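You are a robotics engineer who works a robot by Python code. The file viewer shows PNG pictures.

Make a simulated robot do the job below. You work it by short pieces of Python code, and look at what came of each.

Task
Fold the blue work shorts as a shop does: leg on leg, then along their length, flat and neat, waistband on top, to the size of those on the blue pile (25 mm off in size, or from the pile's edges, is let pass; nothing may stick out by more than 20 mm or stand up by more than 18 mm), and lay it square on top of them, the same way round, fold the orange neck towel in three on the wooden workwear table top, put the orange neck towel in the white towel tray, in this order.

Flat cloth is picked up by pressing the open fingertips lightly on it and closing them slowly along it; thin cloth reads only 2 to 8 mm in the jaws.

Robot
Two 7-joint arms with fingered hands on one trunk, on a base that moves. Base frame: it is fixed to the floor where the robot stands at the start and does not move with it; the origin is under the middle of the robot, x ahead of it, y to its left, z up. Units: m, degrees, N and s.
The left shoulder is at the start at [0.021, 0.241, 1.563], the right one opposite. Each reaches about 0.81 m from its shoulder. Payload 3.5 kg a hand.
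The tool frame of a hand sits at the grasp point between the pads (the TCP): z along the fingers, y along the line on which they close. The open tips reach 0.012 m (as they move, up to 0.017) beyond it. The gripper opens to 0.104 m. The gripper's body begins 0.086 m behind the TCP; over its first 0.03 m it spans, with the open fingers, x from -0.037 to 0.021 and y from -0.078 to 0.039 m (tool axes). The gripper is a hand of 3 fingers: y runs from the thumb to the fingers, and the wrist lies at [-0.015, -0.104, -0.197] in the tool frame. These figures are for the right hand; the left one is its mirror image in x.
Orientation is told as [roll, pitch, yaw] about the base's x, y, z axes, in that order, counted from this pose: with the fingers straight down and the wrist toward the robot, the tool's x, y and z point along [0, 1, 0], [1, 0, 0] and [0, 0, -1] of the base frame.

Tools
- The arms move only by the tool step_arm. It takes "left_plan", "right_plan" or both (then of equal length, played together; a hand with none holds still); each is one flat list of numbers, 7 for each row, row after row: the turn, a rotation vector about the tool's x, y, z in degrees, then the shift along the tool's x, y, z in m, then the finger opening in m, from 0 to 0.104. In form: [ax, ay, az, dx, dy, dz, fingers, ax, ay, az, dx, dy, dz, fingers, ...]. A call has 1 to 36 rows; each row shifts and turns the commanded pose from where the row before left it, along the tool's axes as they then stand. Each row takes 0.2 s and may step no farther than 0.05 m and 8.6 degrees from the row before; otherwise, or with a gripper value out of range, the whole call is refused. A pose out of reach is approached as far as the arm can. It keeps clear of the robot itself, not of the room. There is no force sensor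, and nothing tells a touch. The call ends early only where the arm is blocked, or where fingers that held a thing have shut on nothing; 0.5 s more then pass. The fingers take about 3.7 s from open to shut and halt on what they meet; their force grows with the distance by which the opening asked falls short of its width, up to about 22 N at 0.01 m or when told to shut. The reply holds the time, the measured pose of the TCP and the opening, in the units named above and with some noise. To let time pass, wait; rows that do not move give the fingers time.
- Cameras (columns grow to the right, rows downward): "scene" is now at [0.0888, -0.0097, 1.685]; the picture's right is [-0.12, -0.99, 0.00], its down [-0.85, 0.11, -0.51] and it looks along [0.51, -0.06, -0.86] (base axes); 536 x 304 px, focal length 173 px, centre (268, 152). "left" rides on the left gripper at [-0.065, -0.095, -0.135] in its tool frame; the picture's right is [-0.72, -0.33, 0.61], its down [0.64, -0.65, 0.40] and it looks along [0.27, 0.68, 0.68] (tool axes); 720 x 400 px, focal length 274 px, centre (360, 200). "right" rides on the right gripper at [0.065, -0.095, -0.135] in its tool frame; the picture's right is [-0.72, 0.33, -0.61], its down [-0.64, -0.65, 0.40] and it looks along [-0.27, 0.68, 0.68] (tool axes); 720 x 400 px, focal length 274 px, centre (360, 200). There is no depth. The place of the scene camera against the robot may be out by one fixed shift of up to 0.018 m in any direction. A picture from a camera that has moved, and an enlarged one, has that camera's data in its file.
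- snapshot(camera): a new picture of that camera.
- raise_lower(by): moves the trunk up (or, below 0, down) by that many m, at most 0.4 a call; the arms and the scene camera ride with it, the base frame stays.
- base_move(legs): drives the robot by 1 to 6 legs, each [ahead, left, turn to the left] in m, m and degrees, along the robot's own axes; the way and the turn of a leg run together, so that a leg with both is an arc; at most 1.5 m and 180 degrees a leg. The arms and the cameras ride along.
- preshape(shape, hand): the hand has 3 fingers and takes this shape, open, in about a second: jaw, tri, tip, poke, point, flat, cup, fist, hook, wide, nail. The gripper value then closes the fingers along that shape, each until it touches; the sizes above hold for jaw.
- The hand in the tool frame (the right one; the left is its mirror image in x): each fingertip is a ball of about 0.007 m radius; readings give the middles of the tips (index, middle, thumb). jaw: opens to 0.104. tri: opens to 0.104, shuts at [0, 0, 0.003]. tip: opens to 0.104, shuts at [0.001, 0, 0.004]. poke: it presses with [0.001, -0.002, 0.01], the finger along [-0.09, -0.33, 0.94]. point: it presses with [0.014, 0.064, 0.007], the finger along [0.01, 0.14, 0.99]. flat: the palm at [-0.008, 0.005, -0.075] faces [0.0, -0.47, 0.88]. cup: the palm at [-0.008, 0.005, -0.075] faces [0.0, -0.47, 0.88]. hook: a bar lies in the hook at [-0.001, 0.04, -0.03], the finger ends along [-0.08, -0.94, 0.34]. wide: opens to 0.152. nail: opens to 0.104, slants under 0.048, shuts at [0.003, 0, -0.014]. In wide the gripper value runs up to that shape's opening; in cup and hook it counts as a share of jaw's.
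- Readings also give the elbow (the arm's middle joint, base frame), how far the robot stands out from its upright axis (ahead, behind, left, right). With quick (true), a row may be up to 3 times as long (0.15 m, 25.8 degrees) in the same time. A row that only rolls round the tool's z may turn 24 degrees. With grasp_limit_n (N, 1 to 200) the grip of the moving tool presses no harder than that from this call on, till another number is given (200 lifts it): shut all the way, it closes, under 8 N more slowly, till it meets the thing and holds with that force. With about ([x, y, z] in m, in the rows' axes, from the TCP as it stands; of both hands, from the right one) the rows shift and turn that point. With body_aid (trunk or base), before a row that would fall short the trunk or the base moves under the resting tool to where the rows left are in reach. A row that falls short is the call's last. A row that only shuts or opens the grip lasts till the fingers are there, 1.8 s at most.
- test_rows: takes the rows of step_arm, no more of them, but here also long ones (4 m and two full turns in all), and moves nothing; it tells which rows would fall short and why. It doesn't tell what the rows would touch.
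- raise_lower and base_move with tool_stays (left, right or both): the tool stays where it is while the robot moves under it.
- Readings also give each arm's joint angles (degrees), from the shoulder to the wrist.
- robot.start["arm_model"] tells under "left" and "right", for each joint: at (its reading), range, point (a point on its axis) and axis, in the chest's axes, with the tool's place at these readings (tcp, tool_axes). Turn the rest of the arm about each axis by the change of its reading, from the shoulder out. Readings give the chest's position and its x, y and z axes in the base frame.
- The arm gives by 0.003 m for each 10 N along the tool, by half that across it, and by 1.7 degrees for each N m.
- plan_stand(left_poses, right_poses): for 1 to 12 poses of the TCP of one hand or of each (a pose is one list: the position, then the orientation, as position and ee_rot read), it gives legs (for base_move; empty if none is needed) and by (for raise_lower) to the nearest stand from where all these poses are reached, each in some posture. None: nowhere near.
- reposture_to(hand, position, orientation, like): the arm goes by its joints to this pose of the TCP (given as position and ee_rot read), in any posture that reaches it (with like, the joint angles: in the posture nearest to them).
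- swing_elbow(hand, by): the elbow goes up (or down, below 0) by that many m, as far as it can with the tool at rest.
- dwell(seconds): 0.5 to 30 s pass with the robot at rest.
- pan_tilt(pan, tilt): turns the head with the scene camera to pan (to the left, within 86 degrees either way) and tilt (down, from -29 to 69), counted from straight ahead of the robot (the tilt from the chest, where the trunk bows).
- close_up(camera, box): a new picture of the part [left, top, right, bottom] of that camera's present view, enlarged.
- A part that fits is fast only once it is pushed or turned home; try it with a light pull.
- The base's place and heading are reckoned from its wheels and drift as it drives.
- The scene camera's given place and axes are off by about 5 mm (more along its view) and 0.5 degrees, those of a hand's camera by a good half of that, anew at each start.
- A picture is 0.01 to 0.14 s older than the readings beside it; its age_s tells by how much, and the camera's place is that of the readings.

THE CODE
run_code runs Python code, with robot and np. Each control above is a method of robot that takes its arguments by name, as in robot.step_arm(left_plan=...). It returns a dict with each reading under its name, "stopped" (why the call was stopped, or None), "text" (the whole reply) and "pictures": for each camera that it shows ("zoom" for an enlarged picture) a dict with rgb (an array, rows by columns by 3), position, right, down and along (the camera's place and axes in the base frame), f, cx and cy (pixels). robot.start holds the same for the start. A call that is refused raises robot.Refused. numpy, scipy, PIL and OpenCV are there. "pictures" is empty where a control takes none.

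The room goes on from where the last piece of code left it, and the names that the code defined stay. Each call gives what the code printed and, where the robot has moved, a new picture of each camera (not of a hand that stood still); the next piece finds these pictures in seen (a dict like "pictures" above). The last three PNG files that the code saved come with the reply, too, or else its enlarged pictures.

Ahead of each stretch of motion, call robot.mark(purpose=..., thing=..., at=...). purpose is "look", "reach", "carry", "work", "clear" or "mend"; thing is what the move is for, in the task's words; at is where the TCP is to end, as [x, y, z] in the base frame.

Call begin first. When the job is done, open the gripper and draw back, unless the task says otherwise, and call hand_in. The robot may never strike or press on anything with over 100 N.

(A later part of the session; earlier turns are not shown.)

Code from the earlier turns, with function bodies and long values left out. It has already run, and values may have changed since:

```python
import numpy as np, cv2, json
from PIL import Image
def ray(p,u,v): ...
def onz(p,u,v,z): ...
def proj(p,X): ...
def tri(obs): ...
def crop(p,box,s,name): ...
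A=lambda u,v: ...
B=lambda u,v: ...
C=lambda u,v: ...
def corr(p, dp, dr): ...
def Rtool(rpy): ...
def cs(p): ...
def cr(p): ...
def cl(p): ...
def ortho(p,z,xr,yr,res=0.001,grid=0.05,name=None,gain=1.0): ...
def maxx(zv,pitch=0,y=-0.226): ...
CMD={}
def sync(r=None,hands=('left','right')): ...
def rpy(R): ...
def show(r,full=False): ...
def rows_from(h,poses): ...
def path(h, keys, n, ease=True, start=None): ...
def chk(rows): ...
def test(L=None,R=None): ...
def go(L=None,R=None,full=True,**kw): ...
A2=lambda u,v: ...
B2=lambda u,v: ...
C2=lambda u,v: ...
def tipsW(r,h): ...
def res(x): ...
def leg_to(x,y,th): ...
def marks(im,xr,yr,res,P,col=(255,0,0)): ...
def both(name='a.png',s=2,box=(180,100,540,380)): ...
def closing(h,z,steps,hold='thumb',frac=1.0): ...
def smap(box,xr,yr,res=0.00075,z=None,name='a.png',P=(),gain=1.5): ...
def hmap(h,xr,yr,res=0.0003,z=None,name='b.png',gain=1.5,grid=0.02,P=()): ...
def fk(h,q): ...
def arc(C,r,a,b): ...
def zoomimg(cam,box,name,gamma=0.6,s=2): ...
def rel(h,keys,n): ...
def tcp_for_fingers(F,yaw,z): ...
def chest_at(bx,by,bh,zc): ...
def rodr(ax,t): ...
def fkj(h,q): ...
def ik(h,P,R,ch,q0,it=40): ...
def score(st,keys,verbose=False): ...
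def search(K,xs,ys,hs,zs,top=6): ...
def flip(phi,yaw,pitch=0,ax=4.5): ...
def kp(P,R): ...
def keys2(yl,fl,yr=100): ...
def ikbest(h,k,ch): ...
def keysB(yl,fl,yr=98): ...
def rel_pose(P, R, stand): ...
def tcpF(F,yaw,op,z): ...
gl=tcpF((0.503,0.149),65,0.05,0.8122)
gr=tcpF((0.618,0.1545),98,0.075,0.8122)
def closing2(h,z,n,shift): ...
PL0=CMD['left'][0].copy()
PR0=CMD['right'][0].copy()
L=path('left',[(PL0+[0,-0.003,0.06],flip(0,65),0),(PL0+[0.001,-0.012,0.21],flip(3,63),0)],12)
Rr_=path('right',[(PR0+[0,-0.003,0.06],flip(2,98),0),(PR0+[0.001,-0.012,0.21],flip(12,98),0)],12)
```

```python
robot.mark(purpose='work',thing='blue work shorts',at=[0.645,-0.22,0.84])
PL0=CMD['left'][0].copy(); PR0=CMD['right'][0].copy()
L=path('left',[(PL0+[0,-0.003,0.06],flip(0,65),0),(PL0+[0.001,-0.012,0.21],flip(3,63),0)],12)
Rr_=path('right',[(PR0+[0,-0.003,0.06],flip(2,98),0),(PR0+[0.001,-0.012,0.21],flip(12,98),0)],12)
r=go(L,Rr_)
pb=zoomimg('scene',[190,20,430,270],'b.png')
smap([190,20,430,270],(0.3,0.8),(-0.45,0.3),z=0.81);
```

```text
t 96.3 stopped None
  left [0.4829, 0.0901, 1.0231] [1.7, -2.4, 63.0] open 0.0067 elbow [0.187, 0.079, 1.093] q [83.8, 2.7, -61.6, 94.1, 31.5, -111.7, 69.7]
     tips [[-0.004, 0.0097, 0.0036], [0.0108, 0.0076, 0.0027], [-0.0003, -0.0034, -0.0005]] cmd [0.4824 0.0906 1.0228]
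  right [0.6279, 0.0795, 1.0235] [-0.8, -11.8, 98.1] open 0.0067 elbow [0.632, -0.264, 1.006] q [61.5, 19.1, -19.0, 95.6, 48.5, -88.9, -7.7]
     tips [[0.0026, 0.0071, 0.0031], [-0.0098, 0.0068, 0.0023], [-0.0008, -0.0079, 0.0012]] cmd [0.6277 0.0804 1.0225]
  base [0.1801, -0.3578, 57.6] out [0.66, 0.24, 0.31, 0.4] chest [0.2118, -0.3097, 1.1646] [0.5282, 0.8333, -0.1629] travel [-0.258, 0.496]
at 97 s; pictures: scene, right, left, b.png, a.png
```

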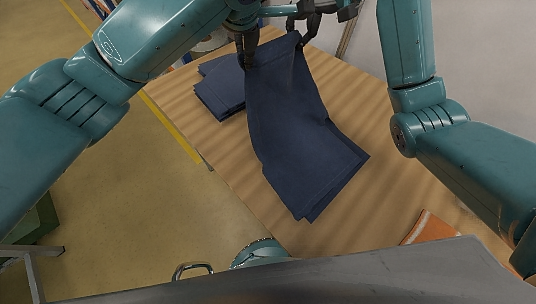

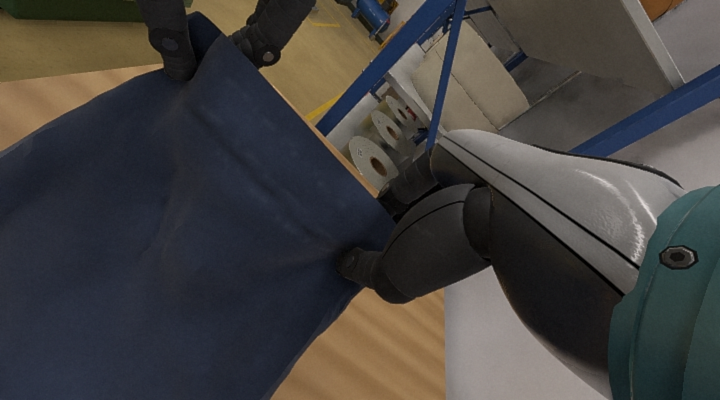

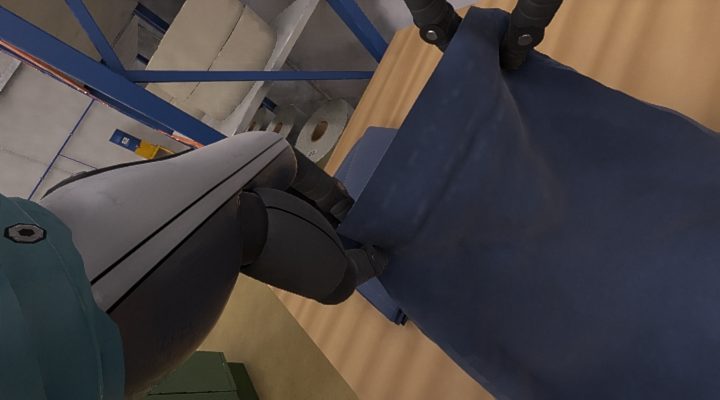

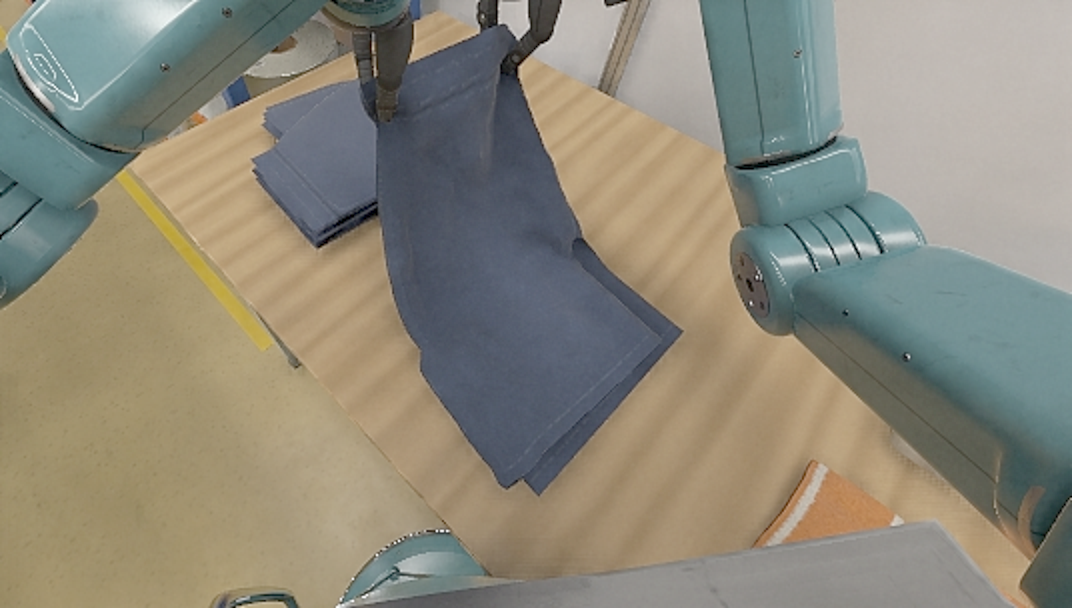

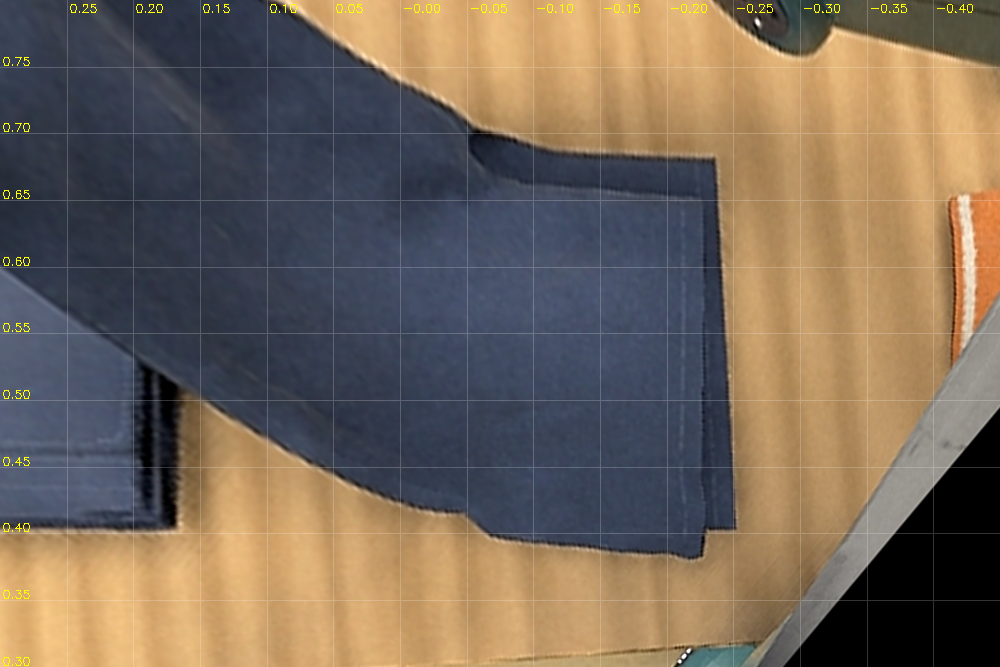

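```python
def keysB2(yl,fl,yr=98):
    return {'left':[kp([0.505,-0.055,1.023],flip(3,63)),kp([0.520,-0.15,0.935],flip(fl*0.6,yl)),kp([0.533,-0.245,0.84],flip(fl,yl))],
        'right':[kp([0.65,-0.06,1.023],flip(12,yr)),kp([0.664,-0.14,0.935],flip(35,yr)),kp([0.675,-0.228,0.84],flip(50,yr))]}
for yl,fl in ((60,40),(55,35)):
    b=search(keysB2(yl,fl),(0.2,0.22),(-0.5,-0.55,-0.6,-0.64,-0.68),(40,46,52,58),(1.1635,),10)
for y0 in (-0.6,-0.66):
    print(robot.plan_stand(right_poses=[[0.96,y0-0.2,0.81,0,0,30]],left_poses=[[0.72,y0+0.25,0.81,0,0,30]])['text'])
```

```text
[(12.5, 0.22, -0.64, 58, 1.1635), (9.6, 0.22, -0.6, 58, 1.1635), (9.4, 0.2, -0.64, 58, 1.1635), (7.8, 0.22, -0.64, 52, 1.1635), (6.2, 0.2, -0.6, 52, 1.1635), (6.0, 0.2, -0.6, 58, 1.1635), (4.6, 0.22, -0.55, 58, 1.1635), (1.1, 0.2, -0.55, 52, 1.1635), (0.9, 0.2, -0.55, 58, 1.1635), (0.7, 0.2, -0.5, 52, 1.1635)]
left [0.505, -0.055, 1.023, np.float64(1.6), np.float64(-2.6), np.float64(63.0)] [ 90.  13. -64.  77.  39. -92.  57.] 0.0 23.0 [ 0.181 -0.171  1.125]
left [0.52, -0.15, 0.935, np.float64(14.2), np.float64(-19.6), np.float64(57.5)] [ 88.   7. -92.  96.  22. -98.  83.] 0.0 16.6 [ 0.207 -0.188  1.101]
left [0.533, -0.245, 0.84, np.float64(25.4), np.float64(-32.0), np.float64(52.6)] [ 40. -10. -73.  83. -47. -96.  58.] 0.0 12.5 [ 0.209 -0.358  0.912]
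right [0.65, -0.06, 1.023, np.float64(-0.7), np.float64(-12.0), np.float64(98.1)] [ 86.  10. -47.  52.  60. -63. -11.] 0.0 27.1 [ 0.649 -0.465  1.11 ]
right [0.664, -0.14, 0.935, np.float64(-2.4), np.float64(-34.9), np.float64(98.8)] [ 54.  33. -43.  90.  57. -33.  -7.] 0.0 54.1 [ 0.697 -0.61   0.986]
right [0.675, -0.228, 0.84, np.float64(-4.2), np.float64(-49.9), np.float64(99.9)] [ 46.  51. -67.  91.  58.  17.  -4.] 0.0 53.4 [ 0.721 -0.701  0.996]
[(15.2, 0.22, -0.64, 58, 1.1635), (13.5, 0.2, -0.64, 58, 1.1635), (9.9, 0.2, -0.6, 58, 1.1635), (9.1, 0.22, -0.6, 58, 1.1635), (7.8, 0.22, -0.64, 52, 1.1635), (4.7, 0.2, -0.55, 58, 1.1635), (4.2, 0.22, -0.55, 58, 1.1635), (3.2, 0.2, -0.6, 52, 1.1635), (2.4, 0.22, -0.5, 58, 1.1635), (-4.1, 0.2, -0.64, 52, 1.1635)]
left [0.505, -0.055, 1.023, np.float64(1.6), np.float64(-2.6), np.float64(63.0)] [ 90.  13. -64.  77.  39. -92.  57.] 0.0 23.0 [ 0.181 -0.171  1.125]
left [0.52, -0.15, 0.935, np.float64(13.7), np.float64(-16.1), np.float64(53.1)] [ 89.  10. -91.  97.  25. -94.  79.] 0.0 21.3 [ 0.196 -0.181  1.107]
left [0.533, -0.245, 0.84, np.float64(24.0), np.float64(-26.3), np.float64(49.3)] [  49.   -6.  -80.   88.  -30. -100.   60.] 0.0 15.2 [ 0.212 -0.313  0.935]
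right [0.65, -0.06, 1.023, np.float64(-0.7), np.float64(-12.0), np.float64(98.1)] [ 86.  10. -47.  52.  60. -63. -11.] 0.0 27.1 [ 0.649 -0.465  1.11 ]
right [0.664, -0.14, 0.935, np.float64(-2.4), np.float64(-34.9), np.float64(98.8)] [ 54.  33. -43.  90.  57. -33.  -7.] 0.0 54.1 [ 0.697 -0.61   0.986]
right [0.675, -0.228, 0.84, np.float64(-4.2), np.float64(-49.9), np.float64(99.9)] [ 46.  51. -67.  91.  58.  17.  -4.] 0.0 53.4 [ 0.721 -0.701  0.996]
legs: [[-0.15, -0.15, 0.0], [0.0, 0.0, -30.0]]
by: 0.0
legs: [[-0.45, -0.75, 0.0], [0.0, 0.0, -15.0]]
by: -0.1
at 97 s; pictures: scene
```

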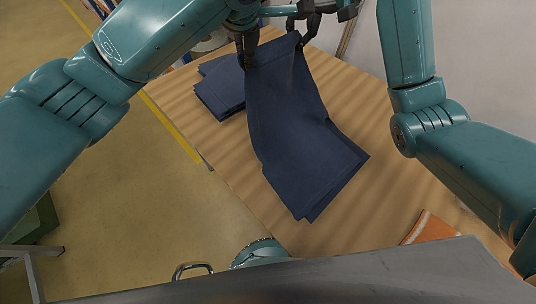

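```python
r=robot.base_move(legs=[leg_to(0.202,-0.50,58)]); show(r)
r=robot.base_move(legs=[leg_to(0.21,-0.615,58)],tool_stays='both'); show(r); sync(r)
pb=zoomimg('scene',[150,0,430,220],'b.png')
smap([150,0,430,220],(0.3,0.8),(-0.45,0.3),z=0.81);
L=path('left',[([0.520,-0.15,0.935],flip(22,58),0),([0.533,-0.235,0.852],flip(38,58),0)],16)
Rr_=path('right',[([0.664,-0.14,0.935],flip(35,98),0),([0.675,-0.220,0.852],flip(50,98),0)],16)
test(L,Rr_)
```

```text
t 98.4 stopped None
  left [0.503, -0.0501, 1.0232] [1.7, -2.4, 63.1] open 0.0067 elbow [0.207, -0.062, 1.093] q [83.8, 2.7, -61.5, 94.1, 31.4, -111.7, 69.6]
  right [0.6483, -0.0601, 1.0225] [-0.8, -11.9, 98.2] open 0.0067 elbow [0.653, -0.404, 1.005] q [61.3, 19.1, -19.0, 95.5, 48.5, -88.6, -7.8]
  base [0.2004, -0.5013, 57.9] out [0.66, 0.24, 0.31, 0.4] chest [0.2331, -0.4508, 1.1646] [0.5259, 0.8348, -0.1627] travel [-0.259, 0.496]
t 101.7 stopped None
  left [0.5025, -0.0498, 1.0232] [1.7, -2.4, 63.2] open 0.0067 elbow [0.187, -0.157, 1.105] q [85.8, 9.0, -57.9, 79.2, 32.5, -97.5, 55.4]
  right [0.6471, -0.0601, 1.0221] [-0.8, -11.9, 98.3] open 0.0067 elbow [0.624, -0.443, 1.066] q [76.1, 5.8, -25.1, 61.9, 43.5, -75.0, -15.9]
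  base [0.2092, -0.6141, 58.1] out [0.75, 0.24, 0.34, 0.33] chest [0.2419, -0.5646, 1.1645] [0.5244, 0.8357, -0.1634] travel [-0.258, 0.496]
L (16, np.float64(3.05), np.float64(0.0208))
R (16, np.float64(3.53), np.float64(0.0193))
every row is in reach
left fingertips at the last pose, as now bent (base frame): [[0.542, -0.228, 0.853], [0.528, -0.223, 0.858], [0.532, -0.237, 0.851]]
right fingertips at the last pose, as now bent (base frame): [[0.671, -0.214, 0.856], [0.684, -0.213, 0.857], [0.676, -0.224, 0.846]]
at 102 s; pictures: scene, right, left, b.png, a.png
```

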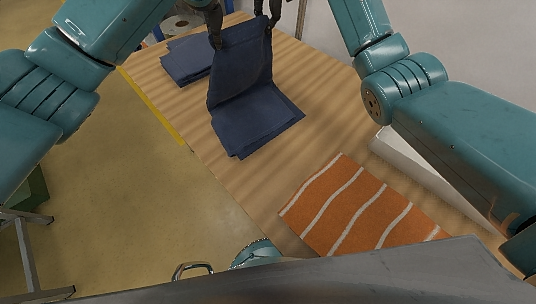

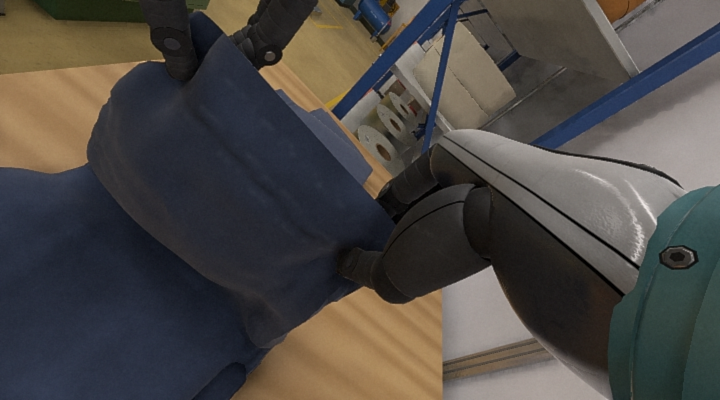

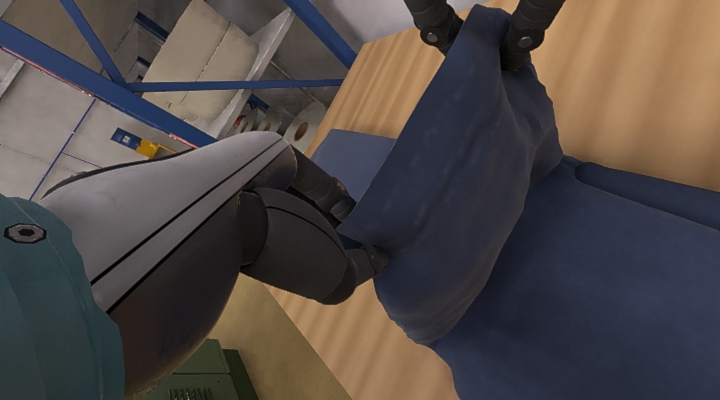

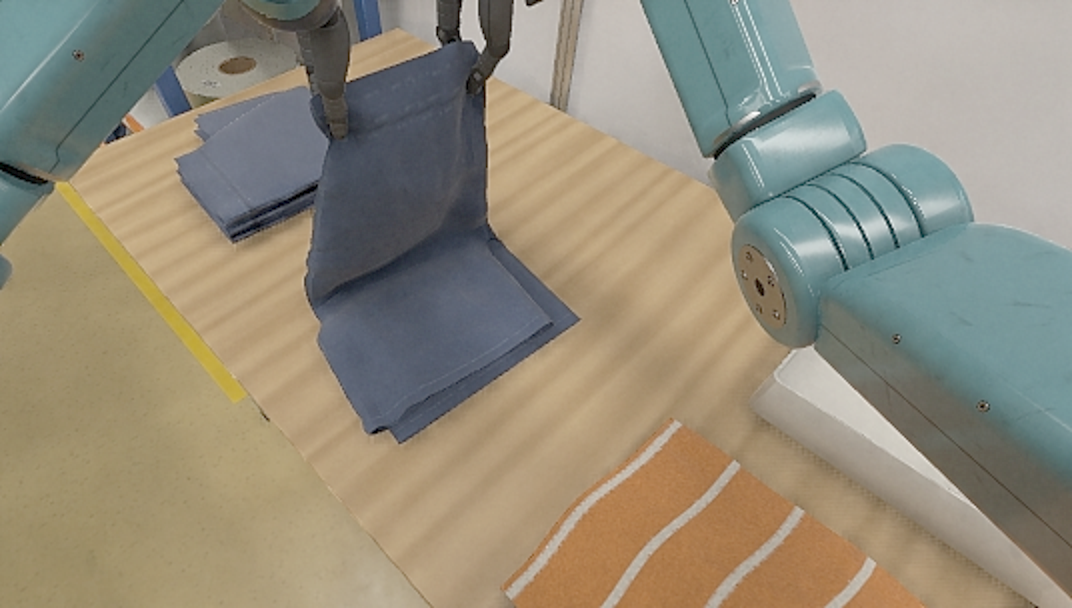

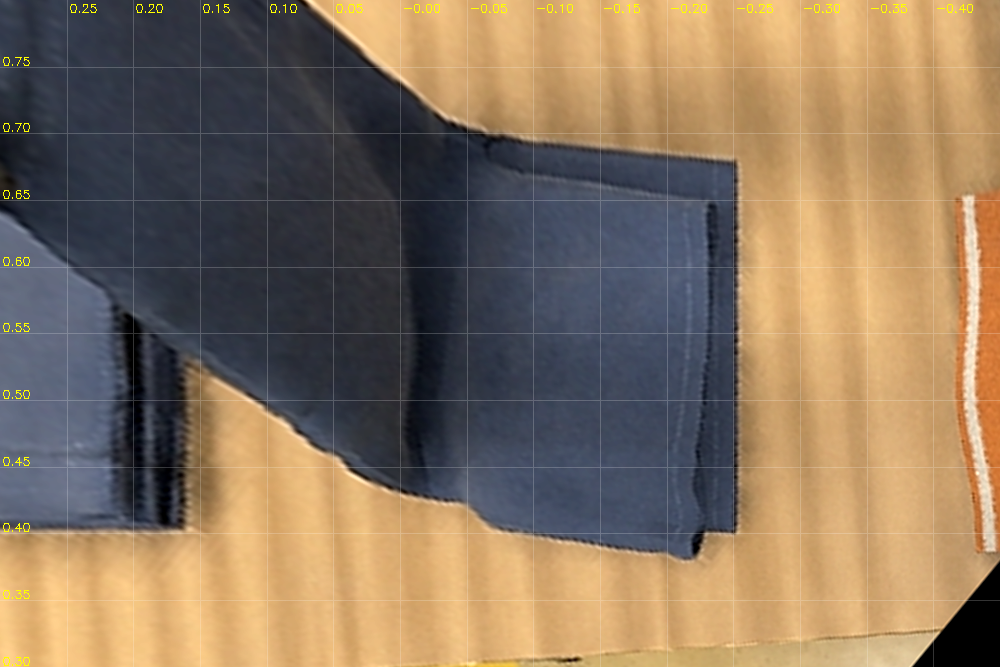

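```python
L=path('left',[([0.519,-0.165,0.925],flip(24,58,ax=0),0)],9)
Rr_=path('right',[([0.663,-0.158,0.925],flip(35,97,ax=0),0)],9)
r=go(L,Rr_)
pb=zoomimg('scene',[150,0,430,220],'b.png')
```

```text
t 104.2 stopped None
  left [0.5189, -0.1657, 0.9257] [13.1, -19.9, 55.6] open 0.0066 elbow [0.203, -0.193, 1.034] q [73.7, 3.4, -80.4, 98.1, 5.7, -104.2, 71.6]
     tips [[-0.004, 0.0097, 0.0036], [0.0108, 0.0076, 0.0027], [-0.0003, -0.0034, -0.0005]] cmd [ 0.519 -0.165  0.925]
  right [0.6626, -0.1582, 0.9258] [-5.0, -34.8, 98.4] open 0.0065 elbow [0.64, -0.612, 0.929] q [37.1, 25.7, -20.2, 99.6, 50.8, -45.1, -18.9]
     tips [[0.0031, 0.0082, 0.0032], [-0.0102, 0.0082, 0.003], [-0.0008, -0.0079, 0.0012]] cmd [ 0.663 -0.158  0.925]
  base [0.2092, -0.6142, 58.1] out [0.66, 0.24, 0.3, 0.43] chest [0.2417, -0.5649, 1.1646] [0.5244, 0.8357, -0.1631] travel [-0.258, 0.496]
at 105 s; pictures: scene, right, left, b.png
```

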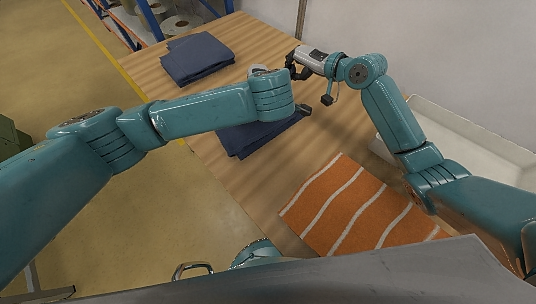

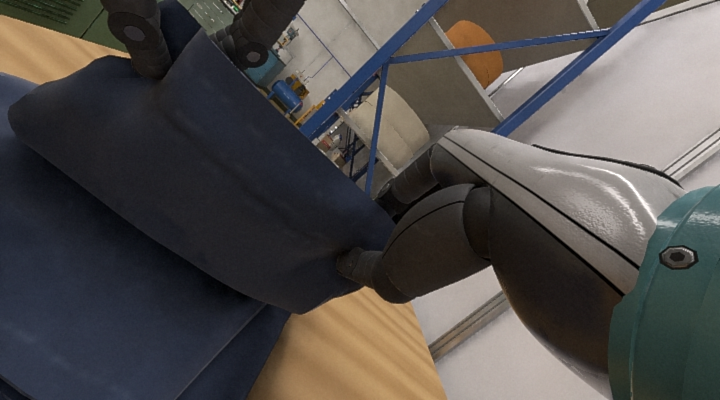

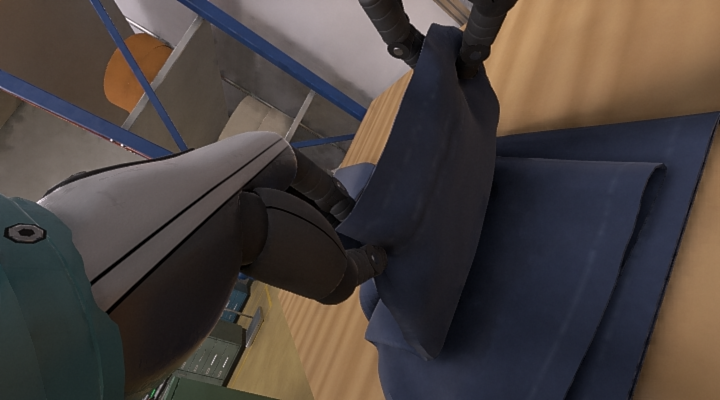

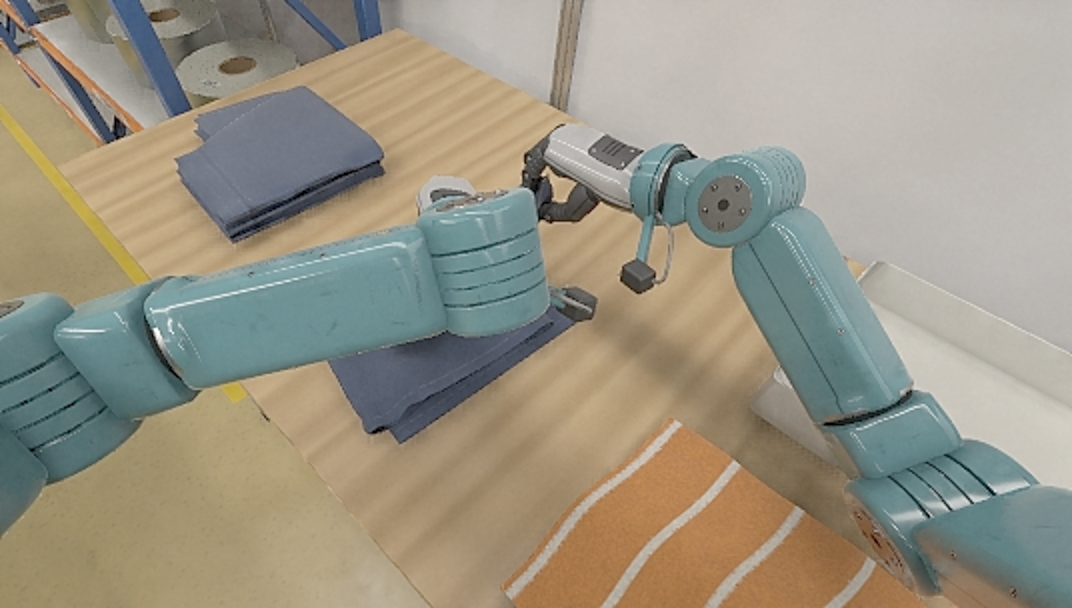

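```python
r=robot.swing_elbow(hand='right',by=0.08); show(r)
L=path('left',[([0.529,-0.236,0.855],flip(38,57,ax=0),0)],9)
Rr_=path('right',[([0.672,-0.226,0.855],flip(46,90,ax=0),0)],9)
test(L,Rr_)
r=go(L,Rr_)
pb=zoomimg('scene',[150,20,400,190],'b.png')
```

```text
t 105.7 stopped None
  left [0.519, -0.1654, 0.9256] [13.0, -20.3, 55.6] open 0.0066 elbow [0.203, -0.191, 1.038] q [74.6, 3.6, -81.6, 98.3, 6.2, -104.0, 72.9]
  right [0.6626, -0.158, 0.9255] [-5.1, -34.7, 98.4] open 0.0065 elbow [0.712, -0.633, 1.006] q [52.9, 44.1, -50.5, 99.6, 47.1, -26.4, 8.4]
  base [0.2092, -0.6142, 58.1] out [0.66, 0.24, 0.3, 0.51] chest [0.2417, -0.565, 1.1645] [0.5244, 0.8357, -0.163] travel [-0.258, 0.496]
L (9, np.float64(2.04), np.float64(0.0146))
R (9, np.float64(1.9), np.float64(0.0143))
every row is in reach
left fingertips at the last pose, as now bent (base frame): [[0.538, -0.23, 0.857], [0.524, -0.224, 0.861], [0.527, -0.238, 0.854]]
right fingertips at the last pose, as now bent (base frame): [[0.669, -0.218, 0.859], [0.682, -0.218, 0.859], [0.672, -0.231, 0.849]]
t 108.1 stopped None
  left [0.5291, -0.2371, 0.8556] [23.1, -31.2, 50.5] open 0.0066 elbow [0.231, -0.261, 0.98] q [62.0, -7.9, -94.9, 88.1, -17.4, -108.5, 76.0]
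     tips [[-0.004, 0.0097, 0.0036], [0.0108, 0.0076, 0.0027], [-0.0003, -0.0034, -0.0005]] cmd [ 0.529 -0.236  0.855]
  right [0.6713, -0.2262, 0.8551] [-0.1, -45.8, 90.3] open 0.0064 elbow [0.672, -0.718, 0.953] q [24.4, 46.0, -35.9, 101.9, 34.1, -4.1, 11.6]
     tips [[0.0031, 0.0082, 0.0032], [-0.0102, 0.0082, 0.003], [-0.0004, -0.0081, 0.0008]] cmd [ 0.672 -0.226  0.855]
  base [0.2092, -0.6142, 58.1] out [0.6, 0.24, 0.3, 0.52] chest [0.2416, -0.565, 1.1646] [0.5244, 0.8357, -0.1629] travel [-0.258, 0.496]
at 108 s; pictures: scene, right, left, b.png
```

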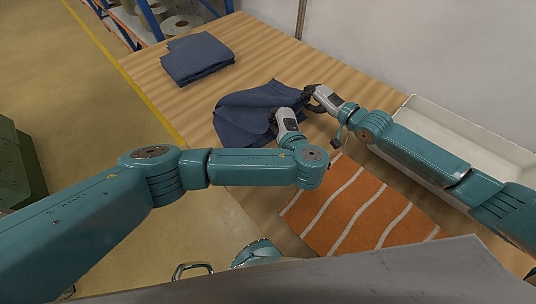

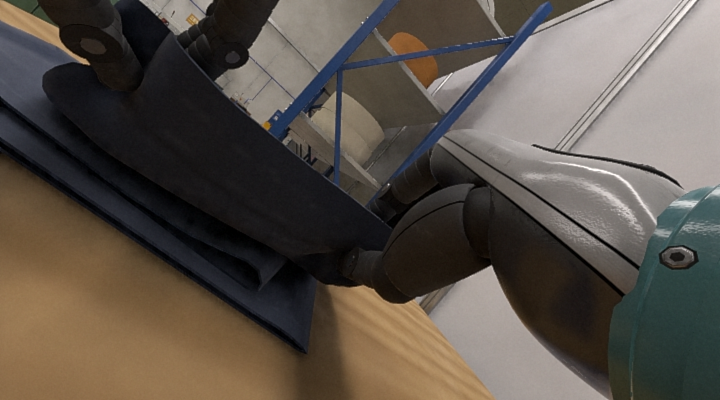

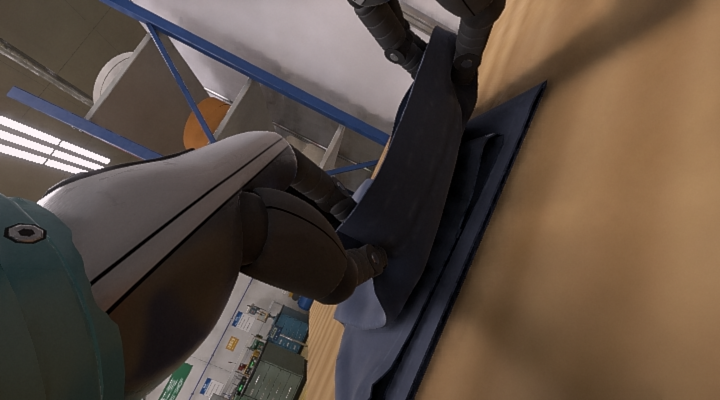

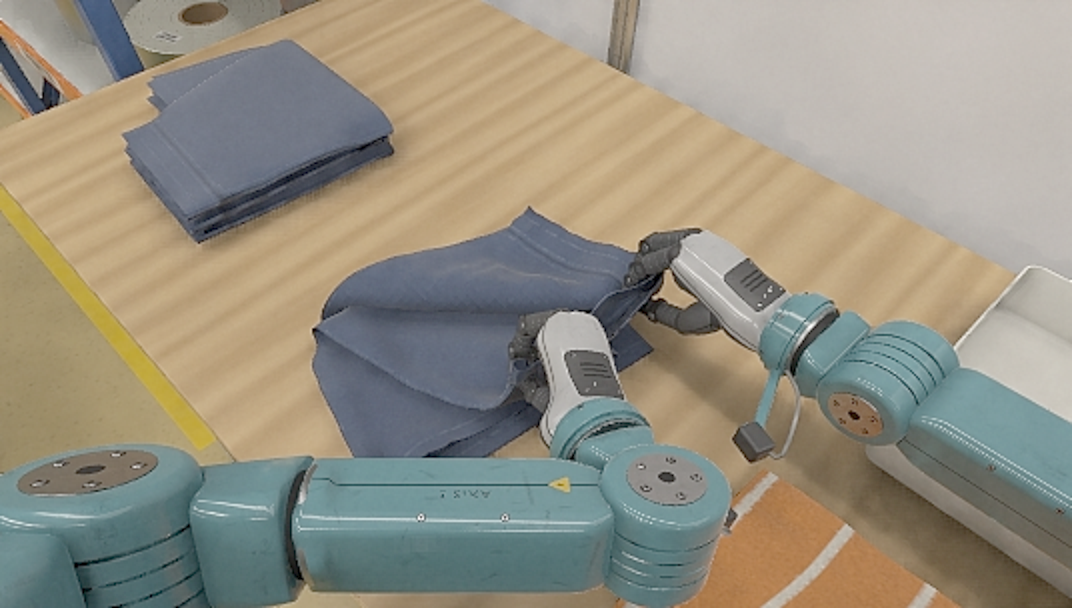

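```python
pa=zoomimg('scene',[205,70,325,150],'a.png',0.5)
pb=zoomimg('left',[290,150,520,400],'b.png',0.4)
pc=zoomimg('right',[0,0,400,300],'c.png',0.4)
```

```text
at 108 s; pictures: a.png, b.png, c.png
```

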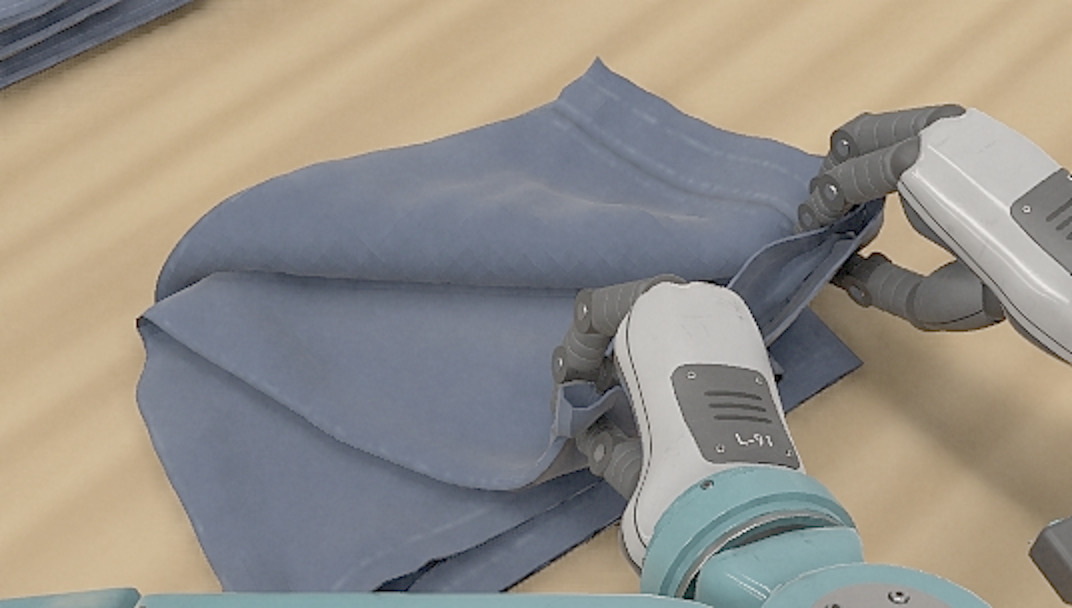

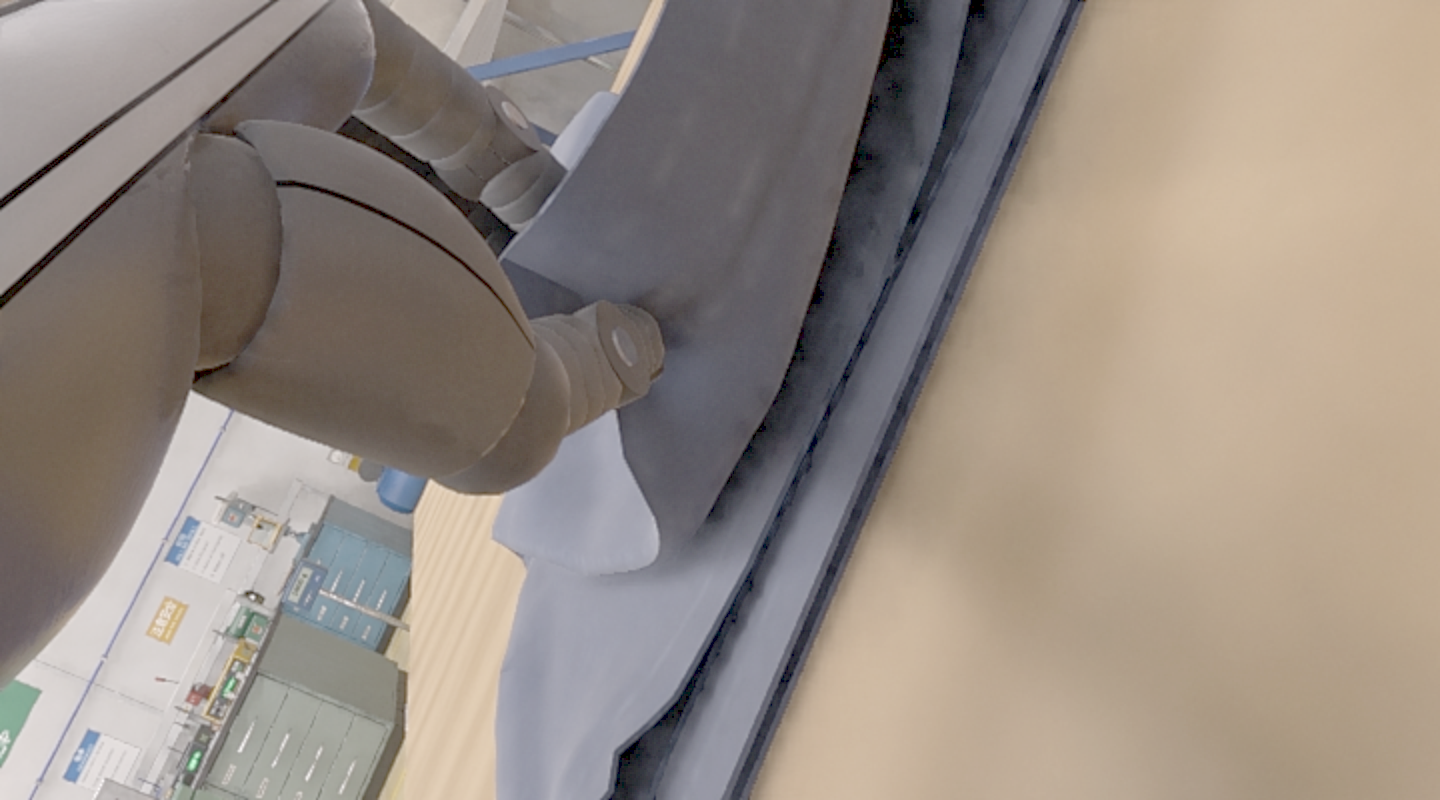

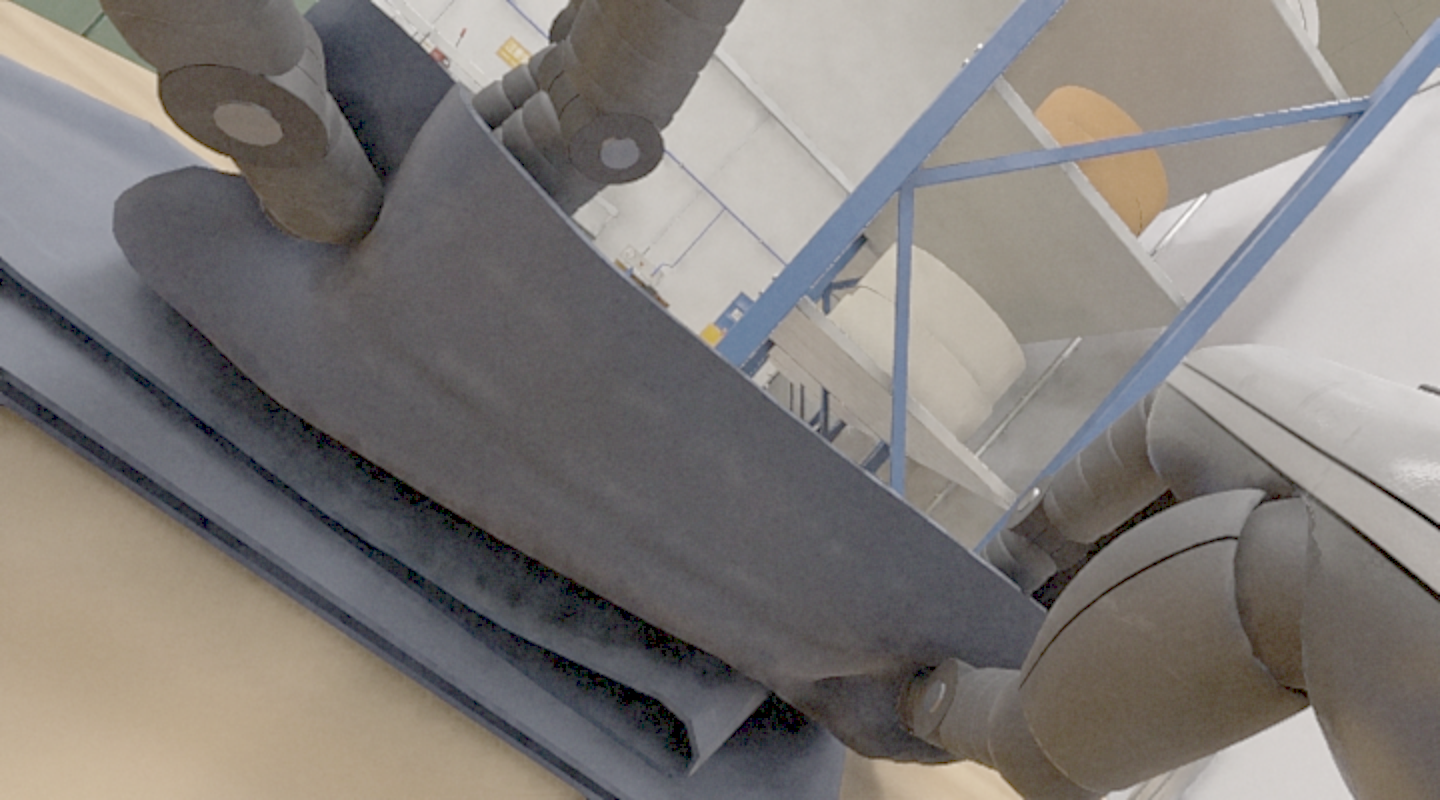

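```python
xr,yr=(0.33,0.8),(-0.35,0.12)
Image.fromarray(ortho(cs(pa),0.82,xr,yr,0.0005,0.05,None,1.8)).save('a.png')
for zz in (0.805,0.82,0.835):
    print(zz,[ (nm,onz(cs(pa),u/2,v/2,zz).round(3)[:2]) for nm,u,v in [('Lcorner',598,58),('Lseam',556,100),('foldnear',137,322),('Lfoldnear',157,295),('Lhem_in',863,364),('Ledge',300,167)]])
```

```text
0.805 [('Lcorner', array([ 0.728, -0.017])), ('Lseam', array([ 0.689, -0.029])), ('foldnear', array([ 0.436, -0.024])), ('Lfoldnear', array([ 0.453, -0.015])), ('Lhem_in', array([ 0.68 , -0.261])), ('Ledge', array([0.555, 0.016]))]
0.82 [('Lcorner', array([ 0.715, -0.032])), ('Lseam', array([ 0.677, -0.043])), ('foldnear', array([ 0.432, -0.039])), ('Lfoldnear', array([ 0.448, -0.03 ])), ('Lhem_in', array([ 0.668, -0.268])), ('Ledge', array([ 0.547, -0.001]))]
0.835 [('Lcorner', array([ 0.701, -0.047])), ('Lseam', array([ 0.664, -0.058])), ('foldnear', array([ 0.428, -0.054])), ('Lfoldnear', array([ 0.444, -0.045])), ('Lhem_in', array([ 0.656, -0.275])), ('Ledge', array([ 0.539, -0.017]))]
at 108 s; pictures: a.png
```

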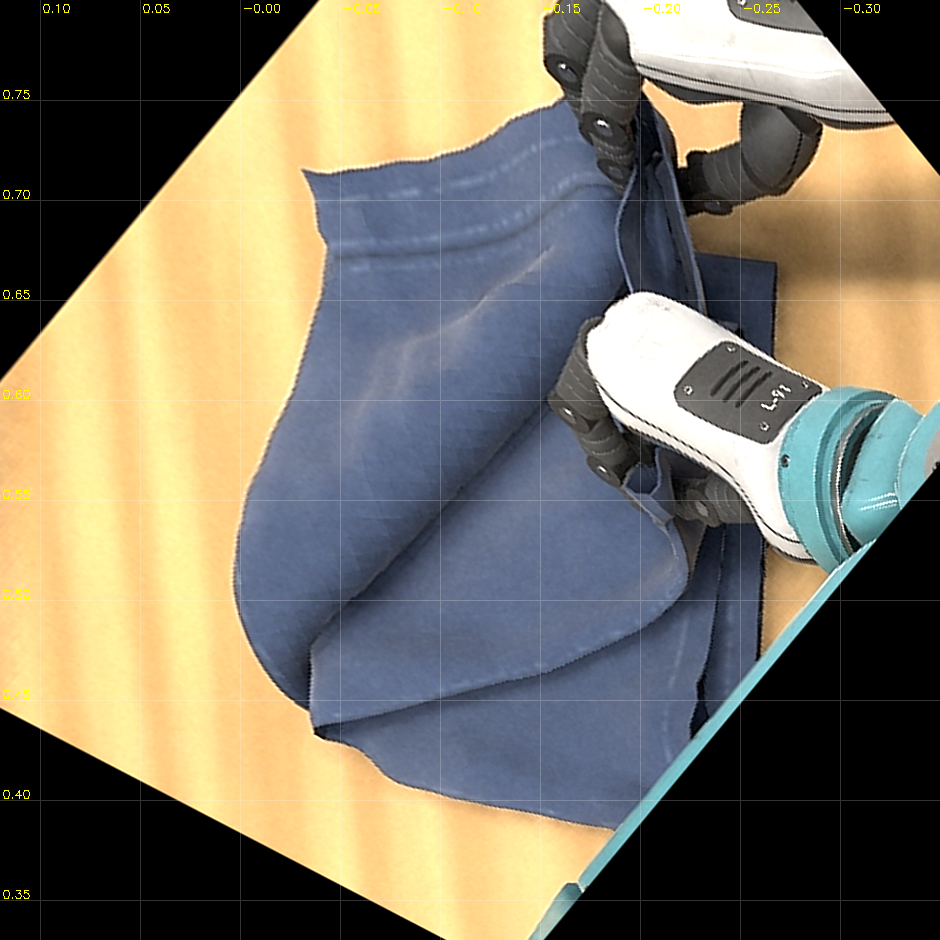

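```python
L=path('left',[([0.529,-0.252,0.841],flip(38,57,ax=0),0)],4)
Rr_=path('right',[([0.672,-0.245,0.841],flip(46,90,ax=0),0)],4)
L2=path('left',[([0.529,-0.270,0.839],flip(34,55,ax=0),0.02,1),([0.528,-0.305,0.832],flip(27,52,ax=0),0.035,1),([0.526,-0.335,0.829],flip(24,50,ax=0),0.04,1),([0.50,-0.345,0.875],flip(22,45,ax=0),0.04,1)],16,start=L[-1])
R2=path('right',[([0.672,-0.263,0.839],flip(38,90,ax=0),0.02,1),([0.672,-0.300,0.832],flip(27,90,ax=0),0.035,1),([0.672,-0.332,0.829],flip(22,90,ax=0),0.04,1),([0.672,-0.335,0.885],flip(15,85,ax=0),0.04,1)],16,start=Rr_[-1])
for pl in (L2,R2):
    for i in range(len(pl)): pl[i]=(pl[i][0],pl[i][1],min(0.04,0.014+0.005*i))
test(L+L2,Rr_+R2)
```

```text
L (20, np.float64(2.49), np.float64(0.014))
R (20, np.float64(3.6), np.float64(0.0148))
every row is in reach
left fingertips at the last pose, as now bent (base frame): [[0.51, -0.34, 0.874], [0.498, -0.332, 0.878], [0.498, -0.347, 0.875]]
right fingertips at the last pose, as now bent (base frame): [[0.669, -0.326, 0.884], [0.682, -0.327, 0.884], [0.672, -0.343, 0.882]]
at 108 s; pictures: scene
```

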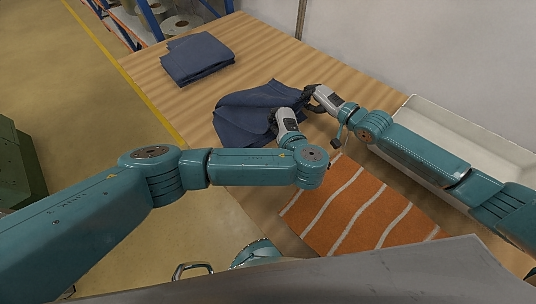

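```python
r=go(L+L2,Rr_+R2)
pa=zoomimg('scene',[195,60,335,160],'b.png',0.5)
xr,yr=(0.33,0.8),(-0.38,0.12)
Image.fromarray(ortho(cs(pa),0.82,xr,yr,0.0005,0.05,None,1.8)).save('a.png')
```

```text
t 112.8 stopped None
  left [0.4994, -0.3451, 0.8758] [15.9, -15.4, 42.7] open 0.0376 elbow [0.22, -0.299, 0.944] q [50.6, -9.9, -84.9, 107.0, -15.6, -115.2, 59.4]
     tips [[-0.0069, 0.0272, 0.0035], [0.0107, 0.0266, 0.0047], [-0.0002, -0.0286, 0.0032]] cmd [ 0.5   -0.345  0.875]
  right [0.6714, -0.3356, 0.8857] [1.4, -15.0, 85.1] open 0.0398 elbow [0.717, -0.766, 1.036] q [25.8, 65.5, -29.6, 126.7, 46.0, -45.8, 25.3]
     tips [[0.0054, 0.0269, 0.0039], [-0.0105, 0.0269, 0.0042], [0.0003, -0.0279, 0.0036]] cmd [ 0.672 -0.335  0.885]
  base [0.2092, -0.6142, 58.1] out [0.54, 0.24, 0.3, 0.58] chest [0.2416, -0.5651, 1.1649] [0.5244, 0.8358, -0.1626] travel [-0.258, 0.496]
at 113 s; pictures: scene, right, left, b.png, a.png
```

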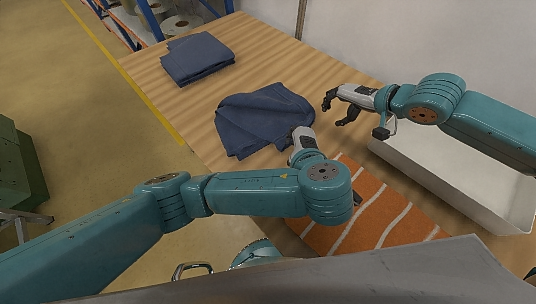

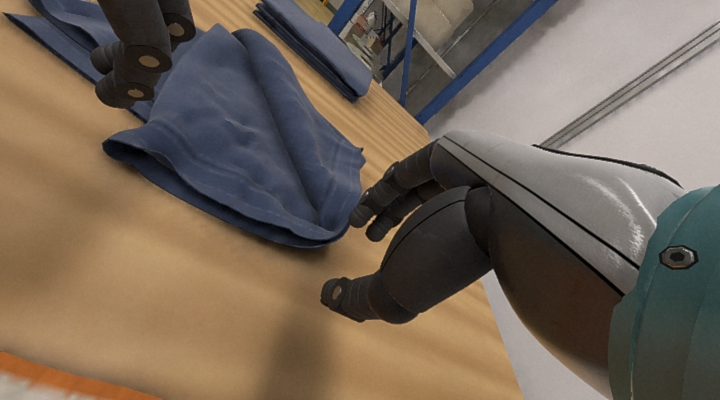

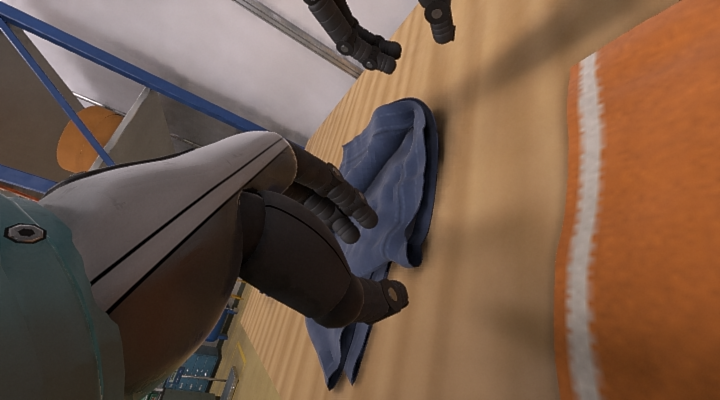

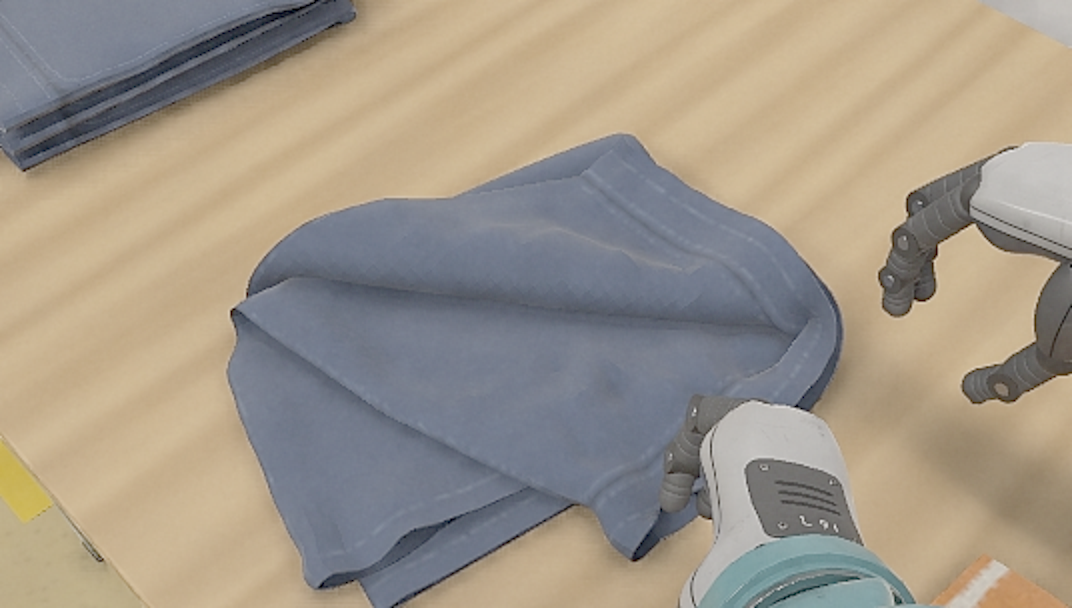

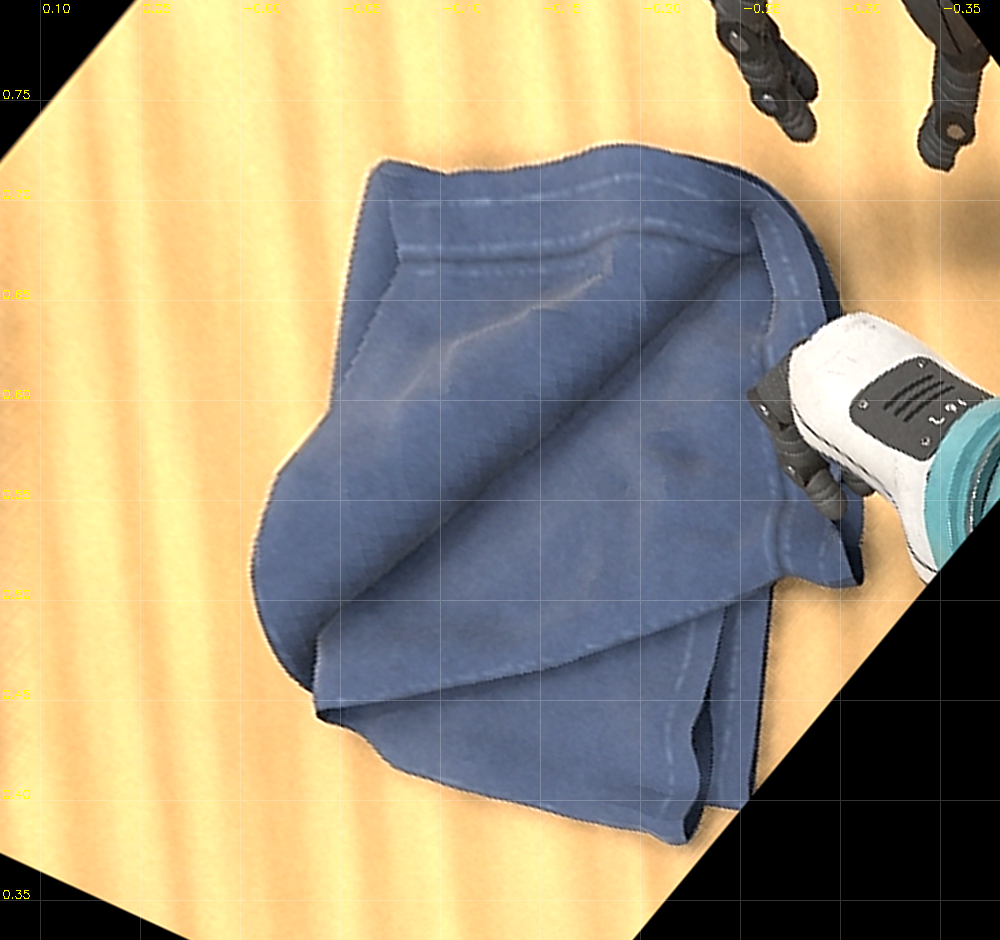

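```python
pa=zoomimg('scene',[245,75,320,125],'a.png',0.5)
pb=zoomimg('right',[90,10,400,270],'b.png',0.45)
pc=zoomimg('left',[280,80,480,400],'c.png',0.45)
```

```text
at 113 s; pictures: a.png, b.png, c.png
```

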